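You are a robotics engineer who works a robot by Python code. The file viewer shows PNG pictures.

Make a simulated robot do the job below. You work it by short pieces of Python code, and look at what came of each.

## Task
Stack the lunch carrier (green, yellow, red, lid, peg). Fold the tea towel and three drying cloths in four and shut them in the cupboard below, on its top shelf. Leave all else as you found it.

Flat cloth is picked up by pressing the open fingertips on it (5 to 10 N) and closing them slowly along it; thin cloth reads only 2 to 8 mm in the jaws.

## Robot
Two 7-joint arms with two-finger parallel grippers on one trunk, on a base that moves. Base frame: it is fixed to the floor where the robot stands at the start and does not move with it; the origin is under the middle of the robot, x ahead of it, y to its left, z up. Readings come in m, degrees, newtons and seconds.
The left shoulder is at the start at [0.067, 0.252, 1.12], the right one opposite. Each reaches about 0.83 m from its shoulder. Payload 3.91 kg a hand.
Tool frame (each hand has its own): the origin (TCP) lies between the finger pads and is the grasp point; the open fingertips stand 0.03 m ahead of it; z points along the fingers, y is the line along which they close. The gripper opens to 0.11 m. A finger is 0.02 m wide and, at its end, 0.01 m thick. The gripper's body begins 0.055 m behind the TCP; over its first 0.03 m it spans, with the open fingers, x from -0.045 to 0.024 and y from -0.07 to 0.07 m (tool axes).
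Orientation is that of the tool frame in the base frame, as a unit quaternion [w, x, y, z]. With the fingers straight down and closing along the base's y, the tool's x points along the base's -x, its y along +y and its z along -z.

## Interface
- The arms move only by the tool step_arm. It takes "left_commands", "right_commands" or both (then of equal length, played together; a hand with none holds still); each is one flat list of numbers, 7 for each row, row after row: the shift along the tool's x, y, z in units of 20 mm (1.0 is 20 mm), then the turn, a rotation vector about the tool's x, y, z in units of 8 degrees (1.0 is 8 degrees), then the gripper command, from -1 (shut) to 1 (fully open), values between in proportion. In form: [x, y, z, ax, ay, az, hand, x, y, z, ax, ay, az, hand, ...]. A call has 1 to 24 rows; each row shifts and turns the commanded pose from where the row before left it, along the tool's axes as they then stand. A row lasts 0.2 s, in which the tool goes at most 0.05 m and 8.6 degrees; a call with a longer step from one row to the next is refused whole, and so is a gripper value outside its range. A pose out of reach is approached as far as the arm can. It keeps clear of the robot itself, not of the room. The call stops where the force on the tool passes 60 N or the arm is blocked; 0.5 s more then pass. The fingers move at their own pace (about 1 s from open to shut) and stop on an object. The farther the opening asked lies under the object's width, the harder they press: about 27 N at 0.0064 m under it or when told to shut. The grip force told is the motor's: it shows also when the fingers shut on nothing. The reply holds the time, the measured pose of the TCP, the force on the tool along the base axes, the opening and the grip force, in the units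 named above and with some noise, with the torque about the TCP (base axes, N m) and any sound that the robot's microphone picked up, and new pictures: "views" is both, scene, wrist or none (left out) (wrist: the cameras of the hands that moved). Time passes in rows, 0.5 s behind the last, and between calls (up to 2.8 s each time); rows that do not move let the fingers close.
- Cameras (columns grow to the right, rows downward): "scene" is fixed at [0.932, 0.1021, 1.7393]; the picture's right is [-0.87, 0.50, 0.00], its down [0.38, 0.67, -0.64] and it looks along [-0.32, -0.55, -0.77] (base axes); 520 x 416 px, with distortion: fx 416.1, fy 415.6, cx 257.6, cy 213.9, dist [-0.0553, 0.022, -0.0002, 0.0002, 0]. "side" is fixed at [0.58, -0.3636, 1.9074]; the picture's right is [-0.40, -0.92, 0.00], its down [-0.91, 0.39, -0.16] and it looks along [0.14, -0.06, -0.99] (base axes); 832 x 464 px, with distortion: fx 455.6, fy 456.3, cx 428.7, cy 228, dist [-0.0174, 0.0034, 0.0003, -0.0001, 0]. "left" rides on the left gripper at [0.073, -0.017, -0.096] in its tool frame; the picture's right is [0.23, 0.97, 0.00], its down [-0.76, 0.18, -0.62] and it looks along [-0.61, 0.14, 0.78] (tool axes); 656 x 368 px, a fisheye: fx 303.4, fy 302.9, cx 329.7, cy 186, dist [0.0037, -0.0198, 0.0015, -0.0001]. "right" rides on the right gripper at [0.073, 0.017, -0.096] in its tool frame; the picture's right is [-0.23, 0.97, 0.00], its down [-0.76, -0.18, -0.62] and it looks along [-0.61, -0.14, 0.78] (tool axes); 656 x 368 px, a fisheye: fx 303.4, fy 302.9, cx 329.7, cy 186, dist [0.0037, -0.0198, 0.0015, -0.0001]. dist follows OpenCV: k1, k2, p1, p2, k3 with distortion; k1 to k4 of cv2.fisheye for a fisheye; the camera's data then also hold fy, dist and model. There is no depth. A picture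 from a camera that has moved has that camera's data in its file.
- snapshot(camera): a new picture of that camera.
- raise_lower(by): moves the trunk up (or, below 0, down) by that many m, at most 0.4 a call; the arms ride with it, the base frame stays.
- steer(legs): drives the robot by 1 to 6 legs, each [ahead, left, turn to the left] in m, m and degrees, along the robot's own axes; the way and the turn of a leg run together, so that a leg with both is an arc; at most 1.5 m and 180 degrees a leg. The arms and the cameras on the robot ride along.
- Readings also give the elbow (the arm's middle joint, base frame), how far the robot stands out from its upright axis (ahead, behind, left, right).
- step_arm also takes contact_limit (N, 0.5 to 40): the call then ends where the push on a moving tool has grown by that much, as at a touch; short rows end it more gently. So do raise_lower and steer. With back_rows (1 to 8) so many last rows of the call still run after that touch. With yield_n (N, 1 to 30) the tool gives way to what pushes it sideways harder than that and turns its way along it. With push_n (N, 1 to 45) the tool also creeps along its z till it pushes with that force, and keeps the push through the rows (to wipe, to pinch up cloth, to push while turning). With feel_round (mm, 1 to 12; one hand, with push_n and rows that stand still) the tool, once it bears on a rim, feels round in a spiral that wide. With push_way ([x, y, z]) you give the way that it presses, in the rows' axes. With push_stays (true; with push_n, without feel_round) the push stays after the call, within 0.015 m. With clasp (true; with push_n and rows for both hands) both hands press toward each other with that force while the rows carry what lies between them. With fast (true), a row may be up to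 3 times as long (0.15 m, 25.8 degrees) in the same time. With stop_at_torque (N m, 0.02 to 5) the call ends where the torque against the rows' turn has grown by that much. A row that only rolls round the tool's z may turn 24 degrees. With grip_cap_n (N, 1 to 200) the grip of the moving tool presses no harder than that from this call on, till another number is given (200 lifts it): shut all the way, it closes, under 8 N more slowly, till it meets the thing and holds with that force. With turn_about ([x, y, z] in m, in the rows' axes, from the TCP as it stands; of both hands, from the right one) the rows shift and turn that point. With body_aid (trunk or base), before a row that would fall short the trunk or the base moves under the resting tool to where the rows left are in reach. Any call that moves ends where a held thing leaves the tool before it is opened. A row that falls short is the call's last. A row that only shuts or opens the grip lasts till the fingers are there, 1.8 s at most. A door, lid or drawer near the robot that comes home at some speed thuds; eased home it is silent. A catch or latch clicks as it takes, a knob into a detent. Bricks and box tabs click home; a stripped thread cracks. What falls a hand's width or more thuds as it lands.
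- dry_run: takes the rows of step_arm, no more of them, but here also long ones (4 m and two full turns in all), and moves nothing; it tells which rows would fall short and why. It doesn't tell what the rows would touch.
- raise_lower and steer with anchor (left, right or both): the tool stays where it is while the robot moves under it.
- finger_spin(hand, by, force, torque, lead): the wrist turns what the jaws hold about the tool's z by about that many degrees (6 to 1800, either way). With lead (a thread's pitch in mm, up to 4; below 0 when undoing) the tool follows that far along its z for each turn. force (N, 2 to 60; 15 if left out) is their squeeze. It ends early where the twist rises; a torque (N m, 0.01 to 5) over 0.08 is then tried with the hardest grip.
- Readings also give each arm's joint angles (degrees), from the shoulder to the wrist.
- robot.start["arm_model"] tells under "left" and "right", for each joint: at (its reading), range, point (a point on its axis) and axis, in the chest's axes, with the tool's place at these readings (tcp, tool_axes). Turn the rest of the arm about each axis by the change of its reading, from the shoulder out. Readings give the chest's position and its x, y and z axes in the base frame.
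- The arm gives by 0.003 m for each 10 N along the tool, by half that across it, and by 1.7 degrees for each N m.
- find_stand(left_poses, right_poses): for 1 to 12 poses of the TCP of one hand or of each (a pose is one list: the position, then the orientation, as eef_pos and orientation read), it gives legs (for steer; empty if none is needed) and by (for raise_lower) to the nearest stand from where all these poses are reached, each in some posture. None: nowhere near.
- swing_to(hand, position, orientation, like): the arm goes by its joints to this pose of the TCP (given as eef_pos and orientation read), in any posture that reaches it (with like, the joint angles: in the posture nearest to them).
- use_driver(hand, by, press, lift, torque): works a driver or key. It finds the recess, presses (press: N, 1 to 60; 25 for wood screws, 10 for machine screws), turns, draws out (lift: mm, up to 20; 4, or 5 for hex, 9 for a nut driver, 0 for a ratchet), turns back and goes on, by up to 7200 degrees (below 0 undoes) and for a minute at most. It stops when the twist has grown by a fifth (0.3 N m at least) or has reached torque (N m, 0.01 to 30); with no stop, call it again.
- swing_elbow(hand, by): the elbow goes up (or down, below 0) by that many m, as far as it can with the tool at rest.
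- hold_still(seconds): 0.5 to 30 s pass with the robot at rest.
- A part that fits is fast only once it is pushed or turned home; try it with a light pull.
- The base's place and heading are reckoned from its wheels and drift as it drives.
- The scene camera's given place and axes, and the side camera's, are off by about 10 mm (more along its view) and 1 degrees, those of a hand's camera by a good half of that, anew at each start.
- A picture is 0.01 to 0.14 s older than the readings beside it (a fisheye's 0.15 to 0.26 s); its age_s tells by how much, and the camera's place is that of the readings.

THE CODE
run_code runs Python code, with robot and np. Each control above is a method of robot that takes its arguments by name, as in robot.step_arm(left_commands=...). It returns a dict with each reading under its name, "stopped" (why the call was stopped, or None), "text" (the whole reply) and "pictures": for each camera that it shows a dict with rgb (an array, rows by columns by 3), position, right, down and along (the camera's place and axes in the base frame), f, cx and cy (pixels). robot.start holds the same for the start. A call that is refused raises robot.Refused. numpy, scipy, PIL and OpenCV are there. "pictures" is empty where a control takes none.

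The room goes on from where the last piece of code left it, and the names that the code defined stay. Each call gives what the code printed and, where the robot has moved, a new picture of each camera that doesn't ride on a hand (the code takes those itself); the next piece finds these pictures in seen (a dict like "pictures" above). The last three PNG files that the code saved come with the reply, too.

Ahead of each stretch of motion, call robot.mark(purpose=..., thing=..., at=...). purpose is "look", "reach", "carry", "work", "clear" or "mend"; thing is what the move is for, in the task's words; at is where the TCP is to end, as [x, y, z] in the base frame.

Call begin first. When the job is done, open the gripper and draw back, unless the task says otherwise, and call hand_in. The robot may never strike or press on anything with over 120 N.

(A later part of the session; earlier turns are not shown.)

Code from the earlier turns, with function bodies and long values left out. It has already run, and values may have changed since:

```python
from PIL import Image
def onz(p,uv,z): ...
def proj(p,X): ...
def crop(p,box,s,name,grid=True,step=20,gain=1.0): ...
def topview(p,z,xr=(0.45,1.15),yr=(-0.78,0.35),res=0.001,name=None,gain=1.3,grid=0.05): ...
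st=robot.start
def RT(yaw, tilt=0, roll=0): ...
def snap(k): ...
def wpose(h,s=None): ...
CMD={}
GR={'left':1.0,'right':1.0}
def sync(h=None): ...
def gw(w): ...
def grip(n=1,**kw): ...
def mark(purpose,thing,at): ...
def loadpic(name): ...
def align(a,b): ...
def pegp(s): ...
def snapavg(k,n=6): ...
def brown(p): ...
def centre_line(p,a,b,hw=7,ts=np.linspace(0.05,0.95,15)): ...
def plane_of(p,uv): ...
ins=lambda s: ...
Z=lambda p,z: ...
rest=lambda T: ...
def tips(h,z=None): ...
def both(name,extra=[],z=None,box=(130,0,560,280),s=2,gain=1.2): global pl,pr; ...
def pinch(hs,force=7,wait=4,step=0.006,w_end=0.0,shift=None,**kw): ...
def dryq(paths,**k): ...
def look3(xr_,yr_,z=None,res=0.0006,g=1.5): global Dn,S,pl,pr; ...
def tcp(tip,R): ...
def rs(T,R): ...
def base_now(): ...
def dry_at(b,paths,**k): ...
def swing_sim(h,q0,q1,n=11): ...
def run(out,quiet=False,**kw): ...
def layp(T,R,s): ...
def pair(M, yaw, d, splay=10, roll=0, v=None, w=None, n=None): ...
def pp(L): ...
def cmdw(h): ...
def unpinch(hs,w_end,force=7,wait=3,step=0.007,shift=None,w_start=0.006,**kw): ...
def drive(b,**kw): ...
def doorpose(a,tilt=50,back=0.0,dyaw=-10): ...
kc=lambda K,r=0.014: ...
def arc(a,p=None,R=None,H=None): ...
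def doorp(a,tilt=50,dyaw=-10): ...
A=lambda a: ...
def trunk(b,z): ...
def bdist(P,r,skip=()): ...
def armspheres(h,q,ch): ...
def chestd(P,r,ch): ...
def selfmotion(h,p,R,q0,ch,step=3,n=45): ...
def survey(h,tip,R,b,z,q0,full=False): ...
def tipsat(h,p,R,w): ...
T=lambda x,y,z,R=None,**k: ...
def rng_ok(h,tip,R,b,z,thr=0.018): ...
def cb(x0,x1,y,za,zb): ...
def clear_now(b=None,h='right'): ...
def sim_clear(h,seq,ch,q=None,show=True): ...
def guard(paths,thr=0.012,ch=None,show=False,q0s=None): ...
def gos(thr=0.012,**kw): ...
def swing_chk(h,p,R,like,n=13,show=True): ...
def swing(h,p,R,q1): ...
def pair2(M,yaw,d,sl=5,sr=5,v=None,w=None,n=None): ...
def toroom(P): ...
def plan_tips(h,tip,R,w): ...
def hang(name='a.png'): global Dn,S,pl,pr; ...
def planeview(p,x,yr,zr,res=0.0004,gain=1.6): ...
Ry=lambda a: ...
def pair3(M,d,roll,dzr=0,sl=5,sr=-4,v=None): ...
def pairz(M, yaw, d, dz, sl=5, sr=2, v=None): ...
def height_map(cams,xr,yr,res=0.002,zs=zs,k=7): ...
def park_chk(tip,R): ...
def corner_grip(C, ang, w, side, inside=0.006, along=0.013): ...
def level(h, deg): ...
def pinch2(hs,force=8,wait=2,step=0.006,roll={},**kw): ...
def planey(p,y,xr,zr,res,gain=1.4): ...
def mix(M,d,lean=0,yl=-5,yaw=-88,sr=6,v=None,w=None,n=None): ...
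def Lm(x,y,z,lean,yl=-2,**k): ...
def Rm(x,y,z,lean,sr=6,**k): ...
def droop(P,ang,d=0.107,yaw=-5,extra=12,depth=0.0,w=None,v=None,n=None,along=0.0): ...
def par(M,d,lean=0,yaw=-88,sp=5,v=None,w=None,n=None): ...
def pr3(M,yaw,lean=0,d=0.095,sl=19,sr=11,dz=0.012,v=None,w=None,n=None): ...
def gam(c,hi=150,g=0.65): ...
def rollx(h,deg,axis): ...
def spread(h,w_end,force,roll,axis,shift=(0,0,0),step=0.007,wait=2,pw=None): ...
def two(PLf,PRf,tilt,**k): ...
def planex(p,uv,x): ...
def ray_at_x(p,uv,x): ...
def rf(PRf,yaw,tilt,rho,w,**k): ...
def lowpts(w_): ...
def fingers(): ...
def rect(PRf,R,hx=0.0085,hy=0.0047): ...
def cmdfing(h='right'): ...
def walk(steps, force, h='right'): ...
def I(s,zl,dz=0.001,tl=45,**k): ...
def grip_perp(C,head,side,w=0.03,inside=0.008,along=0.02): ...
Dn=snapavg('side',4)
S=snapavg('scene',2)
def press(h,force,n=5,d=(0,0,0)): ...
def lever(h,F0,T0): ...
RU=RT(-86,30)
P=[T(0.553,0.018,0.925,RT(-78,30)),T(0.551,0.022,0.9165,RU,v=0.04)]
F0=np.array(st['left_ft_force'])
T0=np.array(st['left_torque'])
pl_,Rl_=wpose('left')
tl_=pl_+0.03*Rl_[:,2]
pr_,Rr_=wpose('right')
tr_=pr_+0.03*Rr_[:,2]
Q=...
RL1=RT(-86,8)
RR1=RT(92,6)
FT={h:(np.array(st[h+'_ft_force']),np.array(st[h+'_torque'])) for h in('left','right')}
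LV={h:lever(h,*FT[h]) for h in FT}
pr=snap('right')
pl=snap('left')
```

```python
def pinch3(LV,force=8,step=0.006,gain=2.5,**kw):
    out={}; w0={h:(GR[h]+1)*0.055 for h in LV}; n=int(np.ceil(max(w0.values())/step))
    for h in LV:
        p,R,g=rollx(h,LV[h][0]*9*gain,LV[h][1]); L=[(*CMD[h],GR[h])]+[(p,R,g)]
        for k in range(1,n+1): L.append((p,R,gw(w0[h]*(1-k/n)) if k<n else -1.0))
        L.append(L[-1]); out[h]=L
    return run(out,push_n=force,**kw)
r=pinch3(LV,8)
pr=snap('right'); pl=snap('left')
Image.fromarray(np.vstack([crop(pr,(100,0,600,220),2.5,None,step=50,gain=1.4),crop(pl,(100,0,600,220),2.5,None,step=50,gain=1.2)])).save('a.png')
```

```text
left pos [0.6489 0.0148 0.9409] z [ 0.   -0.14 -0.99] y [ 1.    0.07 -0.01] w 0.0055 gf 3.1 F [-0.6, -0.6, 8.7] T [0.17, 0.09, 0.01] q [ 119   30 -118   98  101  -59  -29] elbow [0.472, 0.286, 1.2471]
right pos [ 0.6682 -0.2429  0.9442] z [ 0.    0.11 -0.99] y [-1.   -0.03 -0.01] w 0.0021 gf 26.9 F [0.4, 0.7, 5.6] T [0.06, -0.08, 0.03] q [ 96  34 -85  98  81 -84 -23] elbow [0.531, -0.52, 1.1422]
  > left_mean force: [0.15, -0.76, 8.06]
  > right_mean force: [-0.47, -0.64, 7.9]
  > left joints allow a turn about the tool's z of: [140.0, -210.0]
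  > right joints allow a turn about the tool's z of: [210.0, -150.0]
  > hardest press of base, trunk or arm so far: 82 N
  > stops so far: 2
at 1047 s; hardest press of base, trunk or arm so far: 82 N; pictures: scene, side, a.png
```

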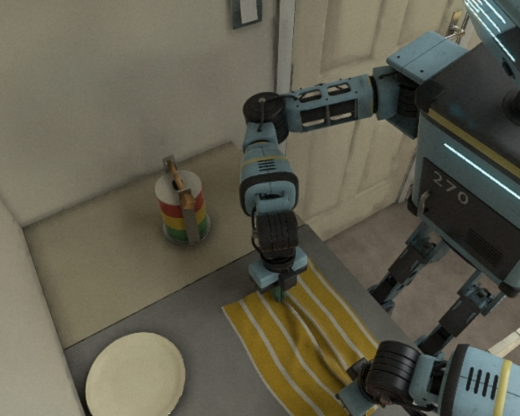

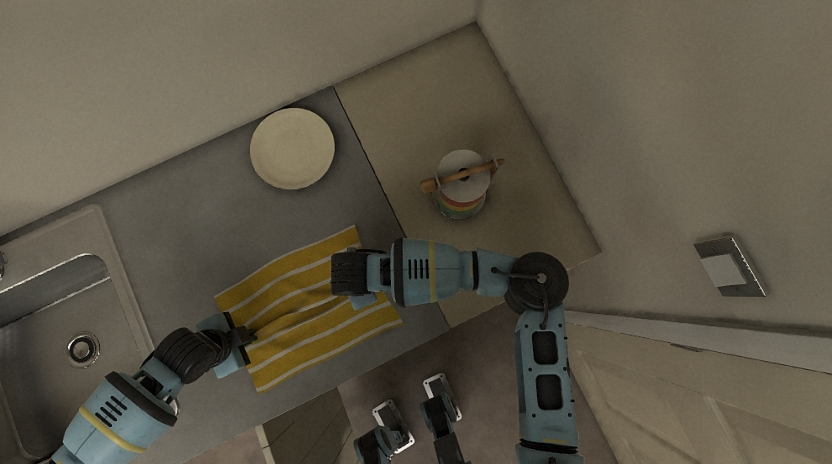

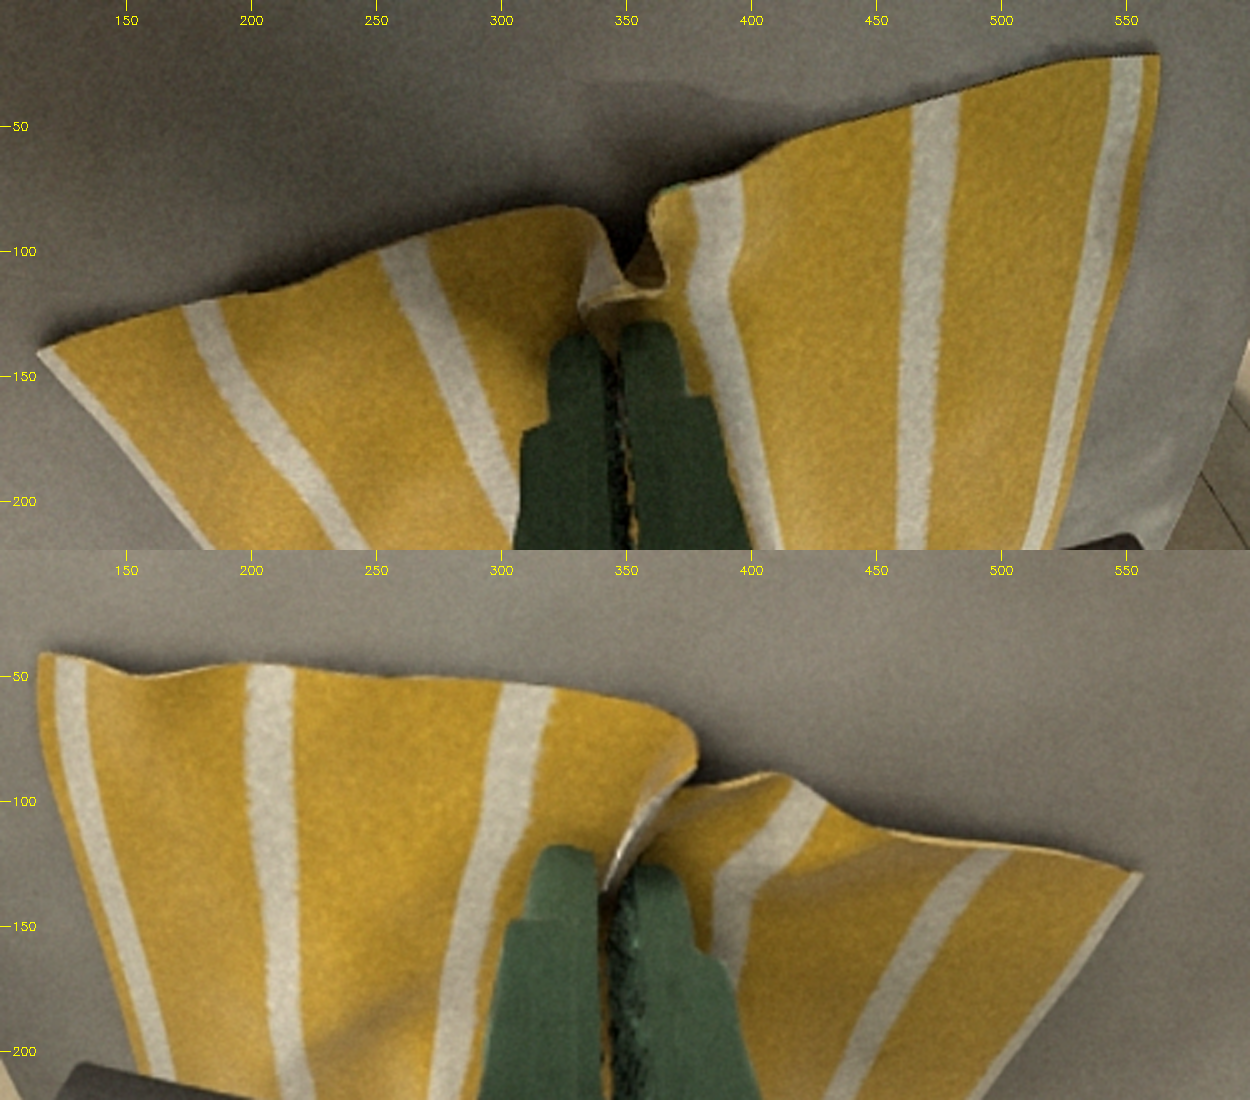

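```python
sync()
pl_,Rl_=wpose('left'); tl_=pl_+0.03*Rl_[:,2]; pr_,Rr_=wpose('right'); tr_=pr_+0.03*Rr_[:,2]; print(tl_,tr_,np.linalg.norm(tl_-tr_))
K=dict(d=0.252,sl=8,sr=6,dz=0.003)
Q=[(T(*(tl_+[0,0,0.002]),Rl_,n=2),T(*(tr_+[0,0,0.002]),Rr_,n=2)),pr3((0.658,-0.115,0.96),-86,0,v=0.07,**K),pr3((0.645,-0.115,1.055),-86,0,v=0.1,**K),pr3((0.55,-0.115,1.075),-87,-8,**K),pr3((0.45,-0.115,1.06),-88,-17,**K)]
Q2=[pr3((0.447,-0.115,0.975),-88,-21,**K),pr3((0.51,-0.115,0.955),-88,-27,v=0.09,**K),pr3((0.60,-0.115,0.94),-88,-29,v=0.09,**K),pr3((0.68,-0.115,0.925),-88,-28,v=0.08,**K)]
print(dryq(pp(Q+Q2))); print(guard(pp(Q+Q2),-1,show=True))
```

```text
[0.649  0.0107 0.9112] [ 0.6683 -0.2398  0.9144] 0.25119768380122226
every row is in reach
   left 0 [0.649 0.015 0.943] min 0.075 counter13 [ 119   28 -118   96  102  -60  -28] elbow [0.48 0.27 1.25] err 0.000
   left 1 [0.649 0.015 0.988] min 0.100 counter13 [ 124   29 -115   98  105  -64  -29] elbow [0.47 0.28 1.27] err 0.000
   left 2 [0.636 0.015 1.083] min 0.154 counter14 [ 133   31 -110  100  113  -72  -28] elbow [0.45 0.29 1.32] err 0.000
   left 3 [0.547 0.015 1.103] min 0.222 counter13 [ 137   37 -109  114  121  -76  -22] elbow [0.43 0.31 1.33] err 0.000
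   left 4 [0.454 0.015 1.087] min 0.206 counter13 [ 137   41 -109  128  126  -74  -14] elbow [0.41 0.33 1.32] err 0.000
   left 5 [0.453 0.015 1.001] min 0.116 counter13 [ 127   39 -116  127  117  -67  -16] elbow [0.44 0.32 1.28] err 0.000
   left 6 [0.518 0.016 0.98 ] min 0.088 counter13 [ 121   33 -115  108  123  -74  -29] elbow [0.46 0.3  1.25] err 0.000
   left 7 [0.609 0.016 0.965] min 0.070 counter13 [ 115   24 -114   82  127  -83  -42] elbow [0.49 0.25 1.23] err 0.000
   left 8 [0.689 0.016 0.95 ] min 0.056 counter13 [ 110   12 -113   53  128  -91  -56] elbow [0.51 0.18 1.2 ] err 0.000
   right 0 [ 0.668 -0.243  0.946] min 0.051 carrier7 [ 96  36 -85  99  81 -84 -25] elbow [ 0.52 -0.54  1.14] err 0.000
   right 1 [ 0.667 -0.244  0.991] min 0.056 carrier7 [100  37 -82 100  86 -88 -26] elbow [ 0.53 -0.54  1.17] err 0.000
   right 2 [ 0.654 -0.244  1.086] min 0.079 carrier7 [108  37 -77 102  95 -97 -23] elbow [ 0.53 -0.54  1.21] err 0.000
   right 3 [ 0.561 -0.244  1.106] min 0.119 frame4 [109  40 -74 116 106 -99  -8] elbow [ 0.52 -0.55  1.21] err 0.000
   right 4 [ 0.464 -0.244  1.09 ] min 0.108 frame4 [106  42 -74 131 115 -95   6] elbow [ 0.51 -0.56  1.2 ] err 0.000
   right 5 [ 0.463 -0.244  1.004] min 0.102 frame4 [ 96  43 -81 130 104 -90   1] elbow [ 0.51 -0.57  1.15] err 0.000
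   right 6 [ 0.529 -0.244  0.983] min 0.076 carrier7 [ 94  39 -82 112 107 -94 -13] elbow [ 0.51 -0.55  1.14] err 0.000
   right 7 [ 0.62  -0.244  0.967] min 0.040 carrier7 [ 95  32 -83  88 107 -99 -28] elbow [ 0.53 -0.51  1.14] err 0.000
   right 8 [ 0.699 -0.244  0.953] min 0.032 peg7 [  97   22  -84   62  103 -102  -44] elbow [ 0.55 -0.46  1.14] err 0.000
(np.float64(0.03242014004709784), 'right8peg7')
at 1047 s; hardest press of base, trunk or arm so far: 82 N; pictures: scene, side
```

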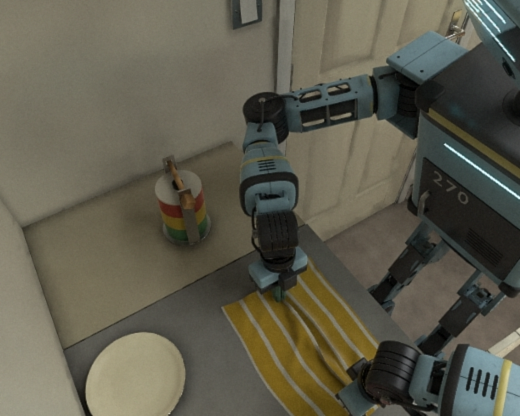

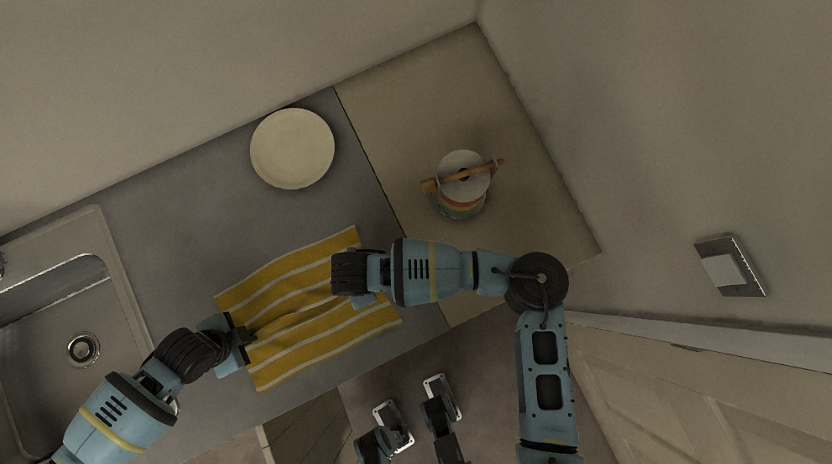

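```python
Q=[Q[0],Q[1],Q[2],pr3((0.55,-0.107,1.075),-87,-8,**K),pr3((0.45,-0.10,1.06),-88,-17,**K)]
mark('work','yellow drying cloth',(0.695,-0.10,0.952))
r=gos(**pp(Q),v=0.14)
def hangview(M):
    global pr,pl,Dn,S
    pr=snap('right'); pl=snap('left'); Dn=snap('side'); S=snap('scene')
    Image.fromarray(np.vstack([crop(pr,(0,0,656,300),2,None,step=50,gain=1.3),crop(pl,(0,0,656,300),2,None,step=50,gain=1.3)])).save('a.png')
    u=proj(S,np.array([M]))[0].astype(int); x0=min(u[0]-90,340); y0=min(u[1]-90,236)
    crop(S,(x0,y0,x0+180,y0+180),5,'b.png',gain=1.8)
hangview((0.45,-0.10,1.0))
```

```text
clearance 0.051 right0carrier7
left pos [0.4543 0.0309 1.084 ] z [-0.29 -0.15 -0.95] y [ 0.95  0.03 -0.3 ] w 0.0022 gf 26.9 F [0.6, -0.9, -1.0] T [0.07, 0.07, -0.04] q [ 136   48 -110  130  124  -76  -18] elbow [0.388, 0.36, 1.313]
right pos [ 0.4652 -0.2286  1.087 ] z [-0.3   0.09 -0.95] y [-0.95 -0.03  0.3 ] w 0.0021 gf 27.1 F [0.6, 0.0, 0.7] T [0.0, 0.02, 0.04] q [106  35 -75 128 113 -94  10] elbow [0.5341, -0.526, 1.2]
  > left joints allow a turn about the tool's z of: [160.0, -210.0]
  > right joints allow a turn about the tool's z of: [210.0, -190.0]
  > hardest press of base, trunk or arm so far: 82 N
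  > stops so far: 2
at 1052 s; hardest press of base, trunk or arm so far: 82 N; pictures: scene, side, a.png, b.png
```

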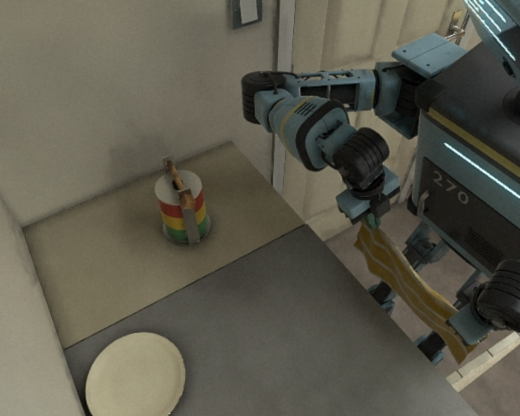

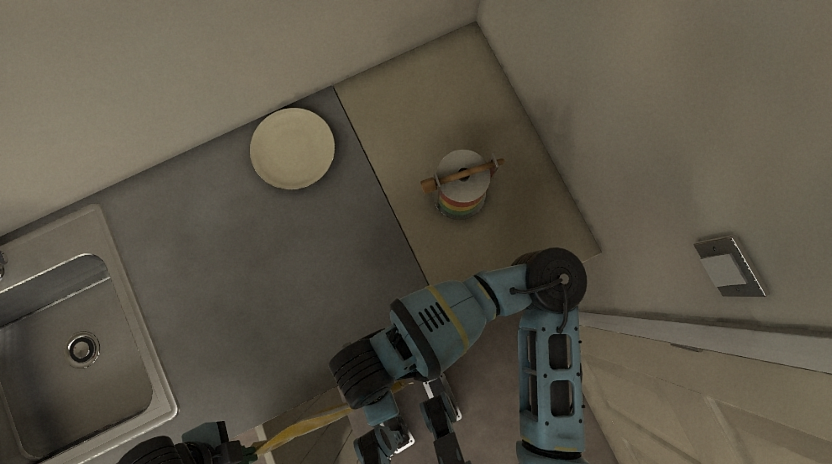

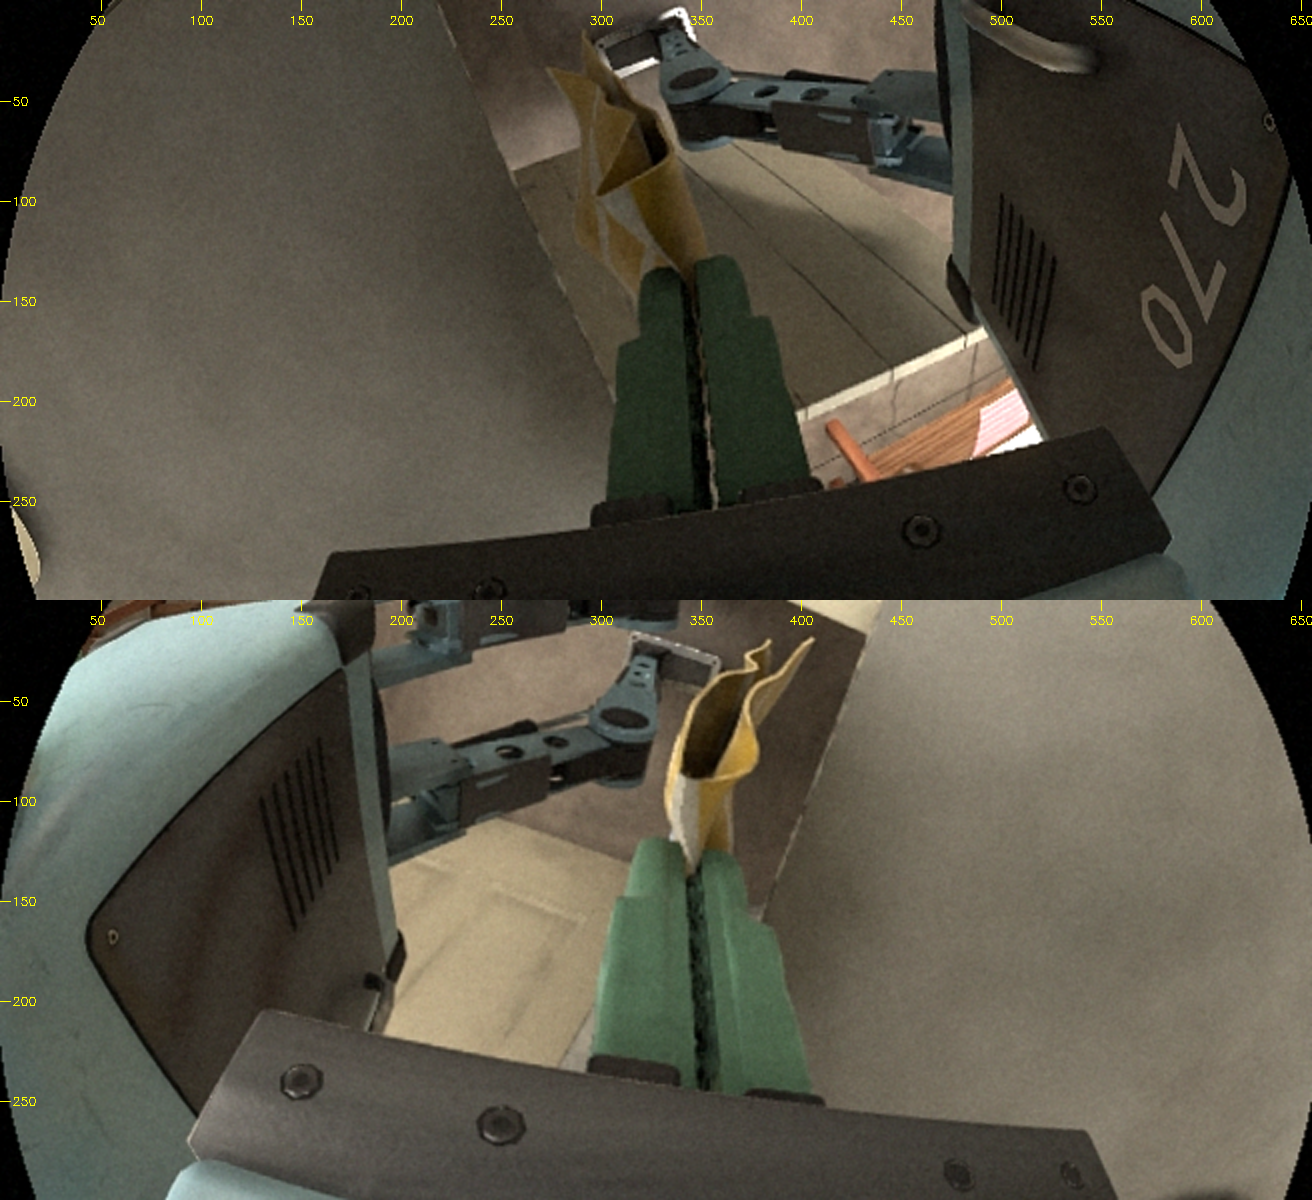

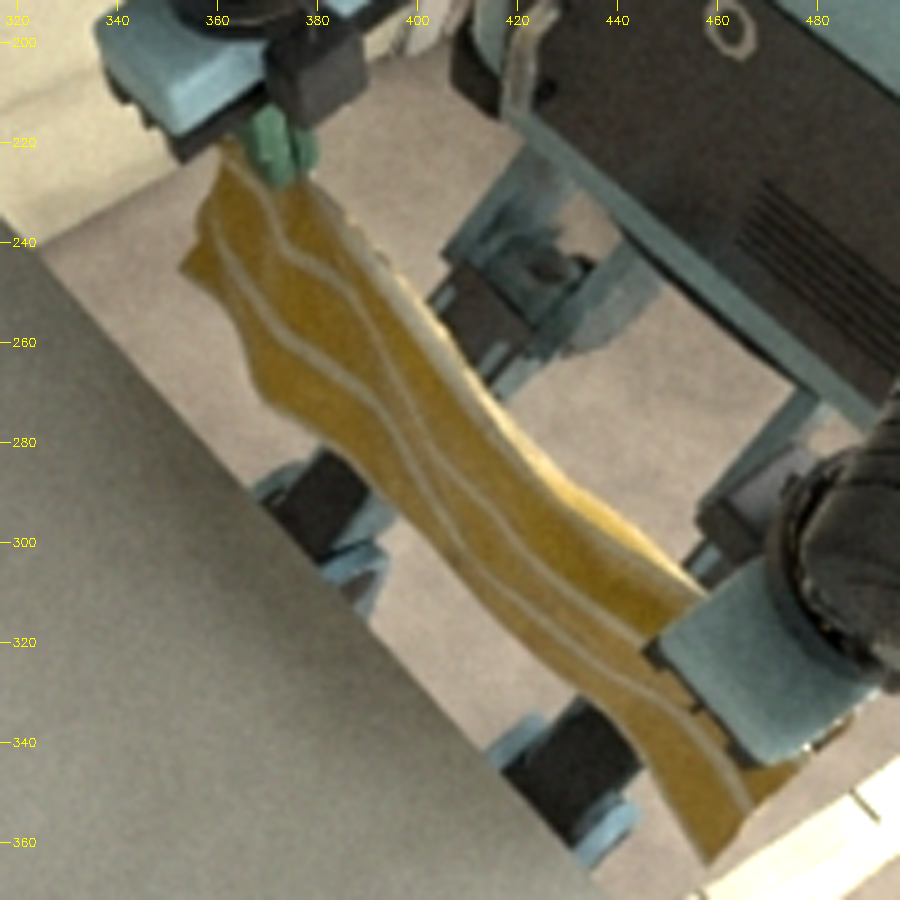

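```python
Q2=[pr3((0.452,-0.102,0.992),-88,-20,**K),pr3((0.51,-0.101,0.962),-88,-25,v=0.09,**K),pr3((0.60,-0.10,0.942),-88,-26,v=0.09,**K),pr3((0.683,-0.10,0.924),-88,-25,v=0.08,**K)]
print(dryq(pp(Q2)))
r=gos(**pp(Q2),v=0.12,thr=0.03)
look3((0.50,0.80),(-0.31,0.11),z=0.912,res=0.0007)
```

```text
every row is in reach
clearance 0.043 right3peg7
left pos [0.6906 0.0307 0.9446] z [-0.42 -0.16 -0.89] y [ 0.9   0.03 -0.43] w 0.0022 gf 27.4 F [0.7, -0.6, -0.7] T [0.05, 0.15, -0.05] q [ 110   18 -114   59  126  -88  -57] elbow [0.5051, 0.218, 1.205]
right pos [ 0.7012 -0.2287  0.9477] z [-0.43  0.09 -0.9 ] y [-0.9  -0.03  0.43] w 0.0021 gf 27.5 F [0.8, 0.3, 1.5] T [-0.06, 0.0, 0.06] q [  96   18  -83   62  101 -100  -41] elbow [0.5548, -0.4349, 1.141]
  > left joints allow a turn about the tool's z of: [120.0, -240.0]
  > right joints allow a turn about the tool's z of: [220.0, -130.0]
  > hardest press of base, trunk or arm so far: 82 N
  > stops so far: 2
at 1058 s; hardest press of base, trunk or arm so far: 82 N; pictures: scene, side, a.png, b.png
```

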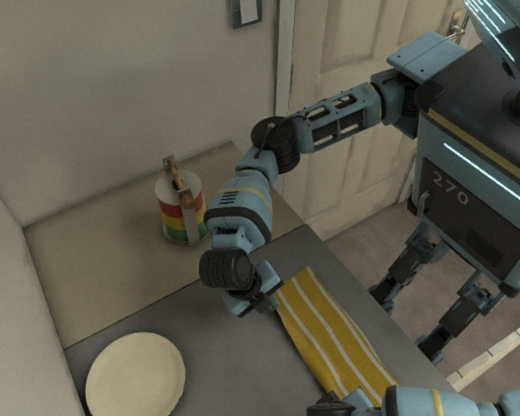

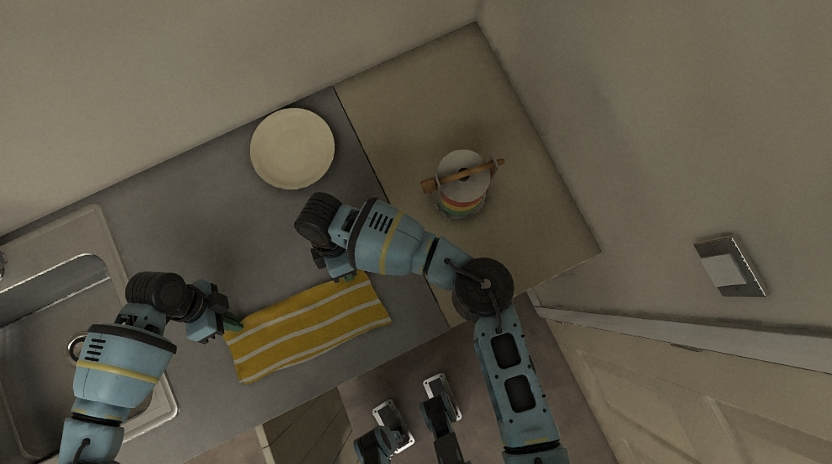

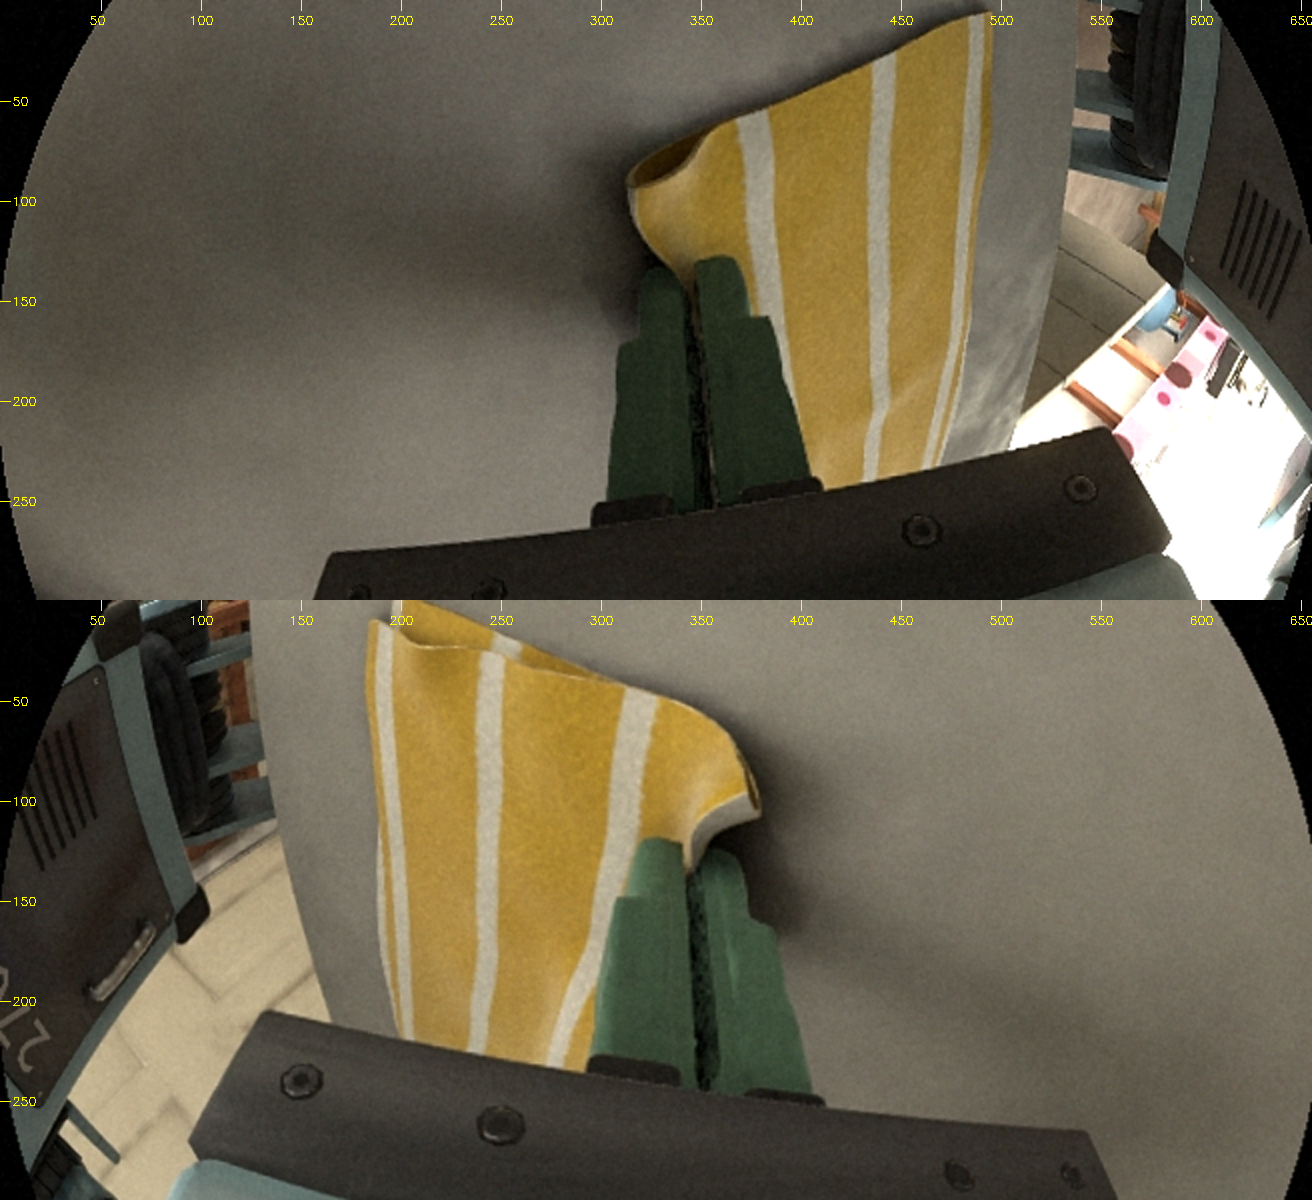

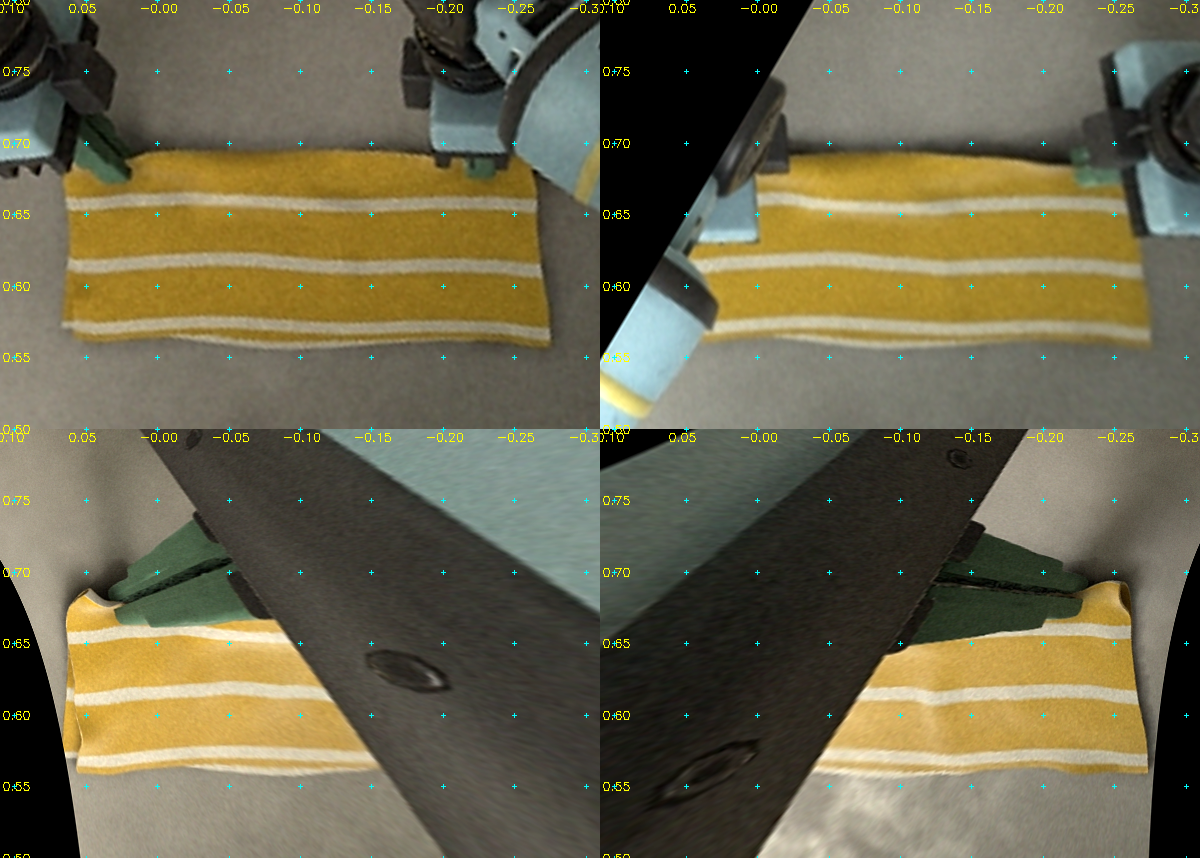

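```python
K0=dict(d=0.252,sl=8,sr=6,dz=0.003)
Q3=[pr3((0.687,-0.10,0.926),-88,-25,w=0.022,n=3,**K0),pr3((0.712,-0.10,0.924),-88,-22,w=0.022,v=0.06,**K0),pr3((0.722,-0.10,0.955),-86,-12,w=0.026,v=0.1,**K0)]
K2_=dict(d=0.087,sl=20,sr=11,dz=0.002)
Q4=[pr3((0.665,-0.10,0.985),-48,0,d=0.17,sl=14,sr=8,dz=0,w=0.05),pr3((0.629,-0.102,0.947),0,0,w=0.066,**K2_)]
print(dryq(pp(Q3+Q4))); print(guard(pp(Q3+Q4),-1,show=True))
```

```text
every row is in reach
   left 0 [0.694 0.031 0.952] min 0.057 counter13 [ 111   14 -114   55  126  -89  -56] elbow [0.51 0.2  1.21] err 0.000
   left 1 [0.718 0.03  0.95 ] min 0.063 counter13 [ 110   11 -113   48  125  -89  -60] elbow [0.51 0.18 1.2 ] err 0.000
   left 2 [0.719 0.03  0.983] min 0.086 counter13 [ 117   18 -114   65  121  -78  -51] elbow [0.5  0.22 1.24] err 0.000
   left 3 [ 0.603 -0.031  1.014] min 0.118 counter13 [ 141   22 -129  113  103  -44   27] elbow [0.46 0.24 1.36] err 0.000
   left 4 [ 0.575 -0.102  0.974] min 0.107 counter14 [ 144   -3 -134  115   85  -42  110] elbow [0.47 0.1  1.38] err 0.000
   right 0 [ 0.705 -0.229  0.954] min 0.043 peg7 [  97   21  -83   63  101 -101  -42] elbow [ 0.55 -0.45  1.14] err 0.000
   right 1 [ 0.728 -0.229  0.953] min 0.043 peg7 [ 98  18 -83  57  99 -99 -46] elbow [ 0.56 -0.43  1.15] err 0.000
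   right 2 [ 0.738 -0.228  0.986] min 0.049 peg7 [101  22 -83  67  95 -95 -44] elbow [ 0.55 -0.46  1.17] err 0.000
   right 3 [ 0.725 -0.166  1.015] min 0.074 peg7 [104  18 -82  73  91 -92 -72] elbow [ 0.56 -0.43  1.18] err 0.000
   right 4 [ 0.678 -0.102  0.977] min 0.085 carrier4 [ 101    7  -85   68   92  -95 -114] elbow [ 0.56 -0.37  1.16] err 0.000
(np.float64(0.04266695375690936), 'right0peg7')
at 1058 s; hardest press of base, trunk or arm so far: 82 N; pictures: scene, side
```

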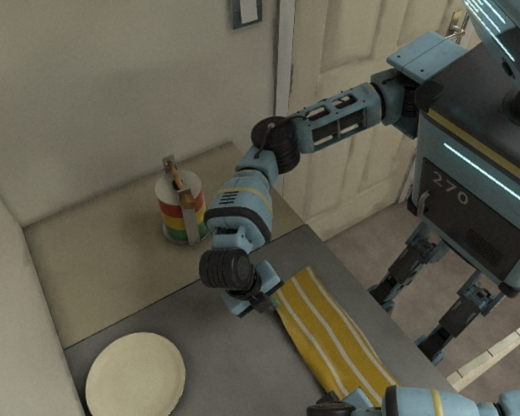

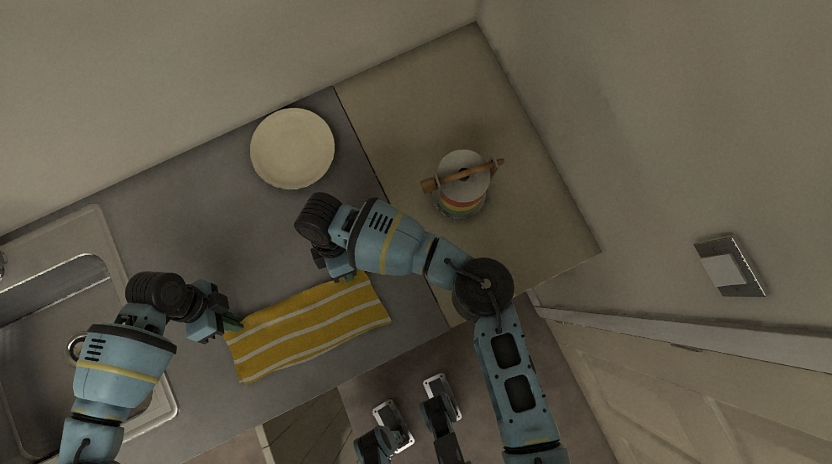

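```python
mark('clear','yellow drying cloth',(0.73,-0.10,0.985))
r=gos(**pp(Q3),v=0.12,thr=0.03)
Dn0=snap('side'); S0=snap('scene')
c=[onz(Dn0,u,0.911) for u in [(239,382),(391,322)]]
Image.fromarray(np.vstack([topview(p_,0.912,(0.52,0.76),(-0.31,0.11),0.0004,None,gain=1.5) for p_ in (Dn0,S0)])).save('c.png')
mark('reach','yellow drying cloth',(0.629,-0.102,0.945))
r=gos(**pp(Q4),v=0.18,thr=0.03)
look3((0.50,0.80),(-0.31,0.11),z=0.912,res=0.0007)
```

```text
clearance 0.043 right0peg7
left pos [0.719  0.0309 0.9772] z [-0.2  -0.15 -0.97] y [ 0.97  0.07 -0.21] w 0.0258 gf 0.1 F [0.4, -0.7, -1.2] T [0.06, 0.08, -0.02] q [ 115   21 -113   66  119  -79  -51] elbow [0.497, 0.2359, 1.2351]
right pos [ 0.7379 -0.2288  0.9805] z [-0.22  0.09 -0.97] y [-0.97 -0.07  0.21] w 0.0246 gf 0.0 F [0.2, 0.2, 0.7] T [-0.03, 0.02, 0.03] q [101  20 -84  65  96 -94 -43] elbow [0.558, -0.442, 1.169]
  > left joints allow a turn about the tool's z of: [120.0, -230.0]
  > right joints allow a turn about the tool's z of: [210.0, -130.0]
  > hardest press of base, trunk or arm so far: 82 N
  > stops so far: 2
clearance 0.082 right0carrier5
left pos [ 0.5756 -0.1019  0.9704] z [ 0.34 -0.   -0.94] y [ 0.  1. -0.] w 0.0657 gf 0.1 F [0.9, -0.2, 0.5] T [0.02, 0.14, 0.03] q [ 134    8 -125  118   77  -56  108] elbow [0.494, 0.1671, 1.3299]
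right pos [ 0.6782 -0.1022  0.9731] z [-0.2  -0.01 -0.98] y [-0.   -1.    0.01] w 0.0666 gf 0.0 F [0.5, -0.5, 0.2] T [0.06, 0.07, 0.02] q [ 101    4  -85   65   92  -96 -113] elbow [0.5611, -0.3498, 1.1629]
  > left joints allow a turn about the tool's z of: [280.0, -70.0]
  > right joints allow a turn about the tool's z of: [290.0, -50.0]
  > hardest press of base, trunk or arm so far: 82 N
  > stops so far: 2
at 1064 s; hardest press of base, trunk or arm so far: 82 N; pictures: scene, side, c.png, a.png, b.png
```

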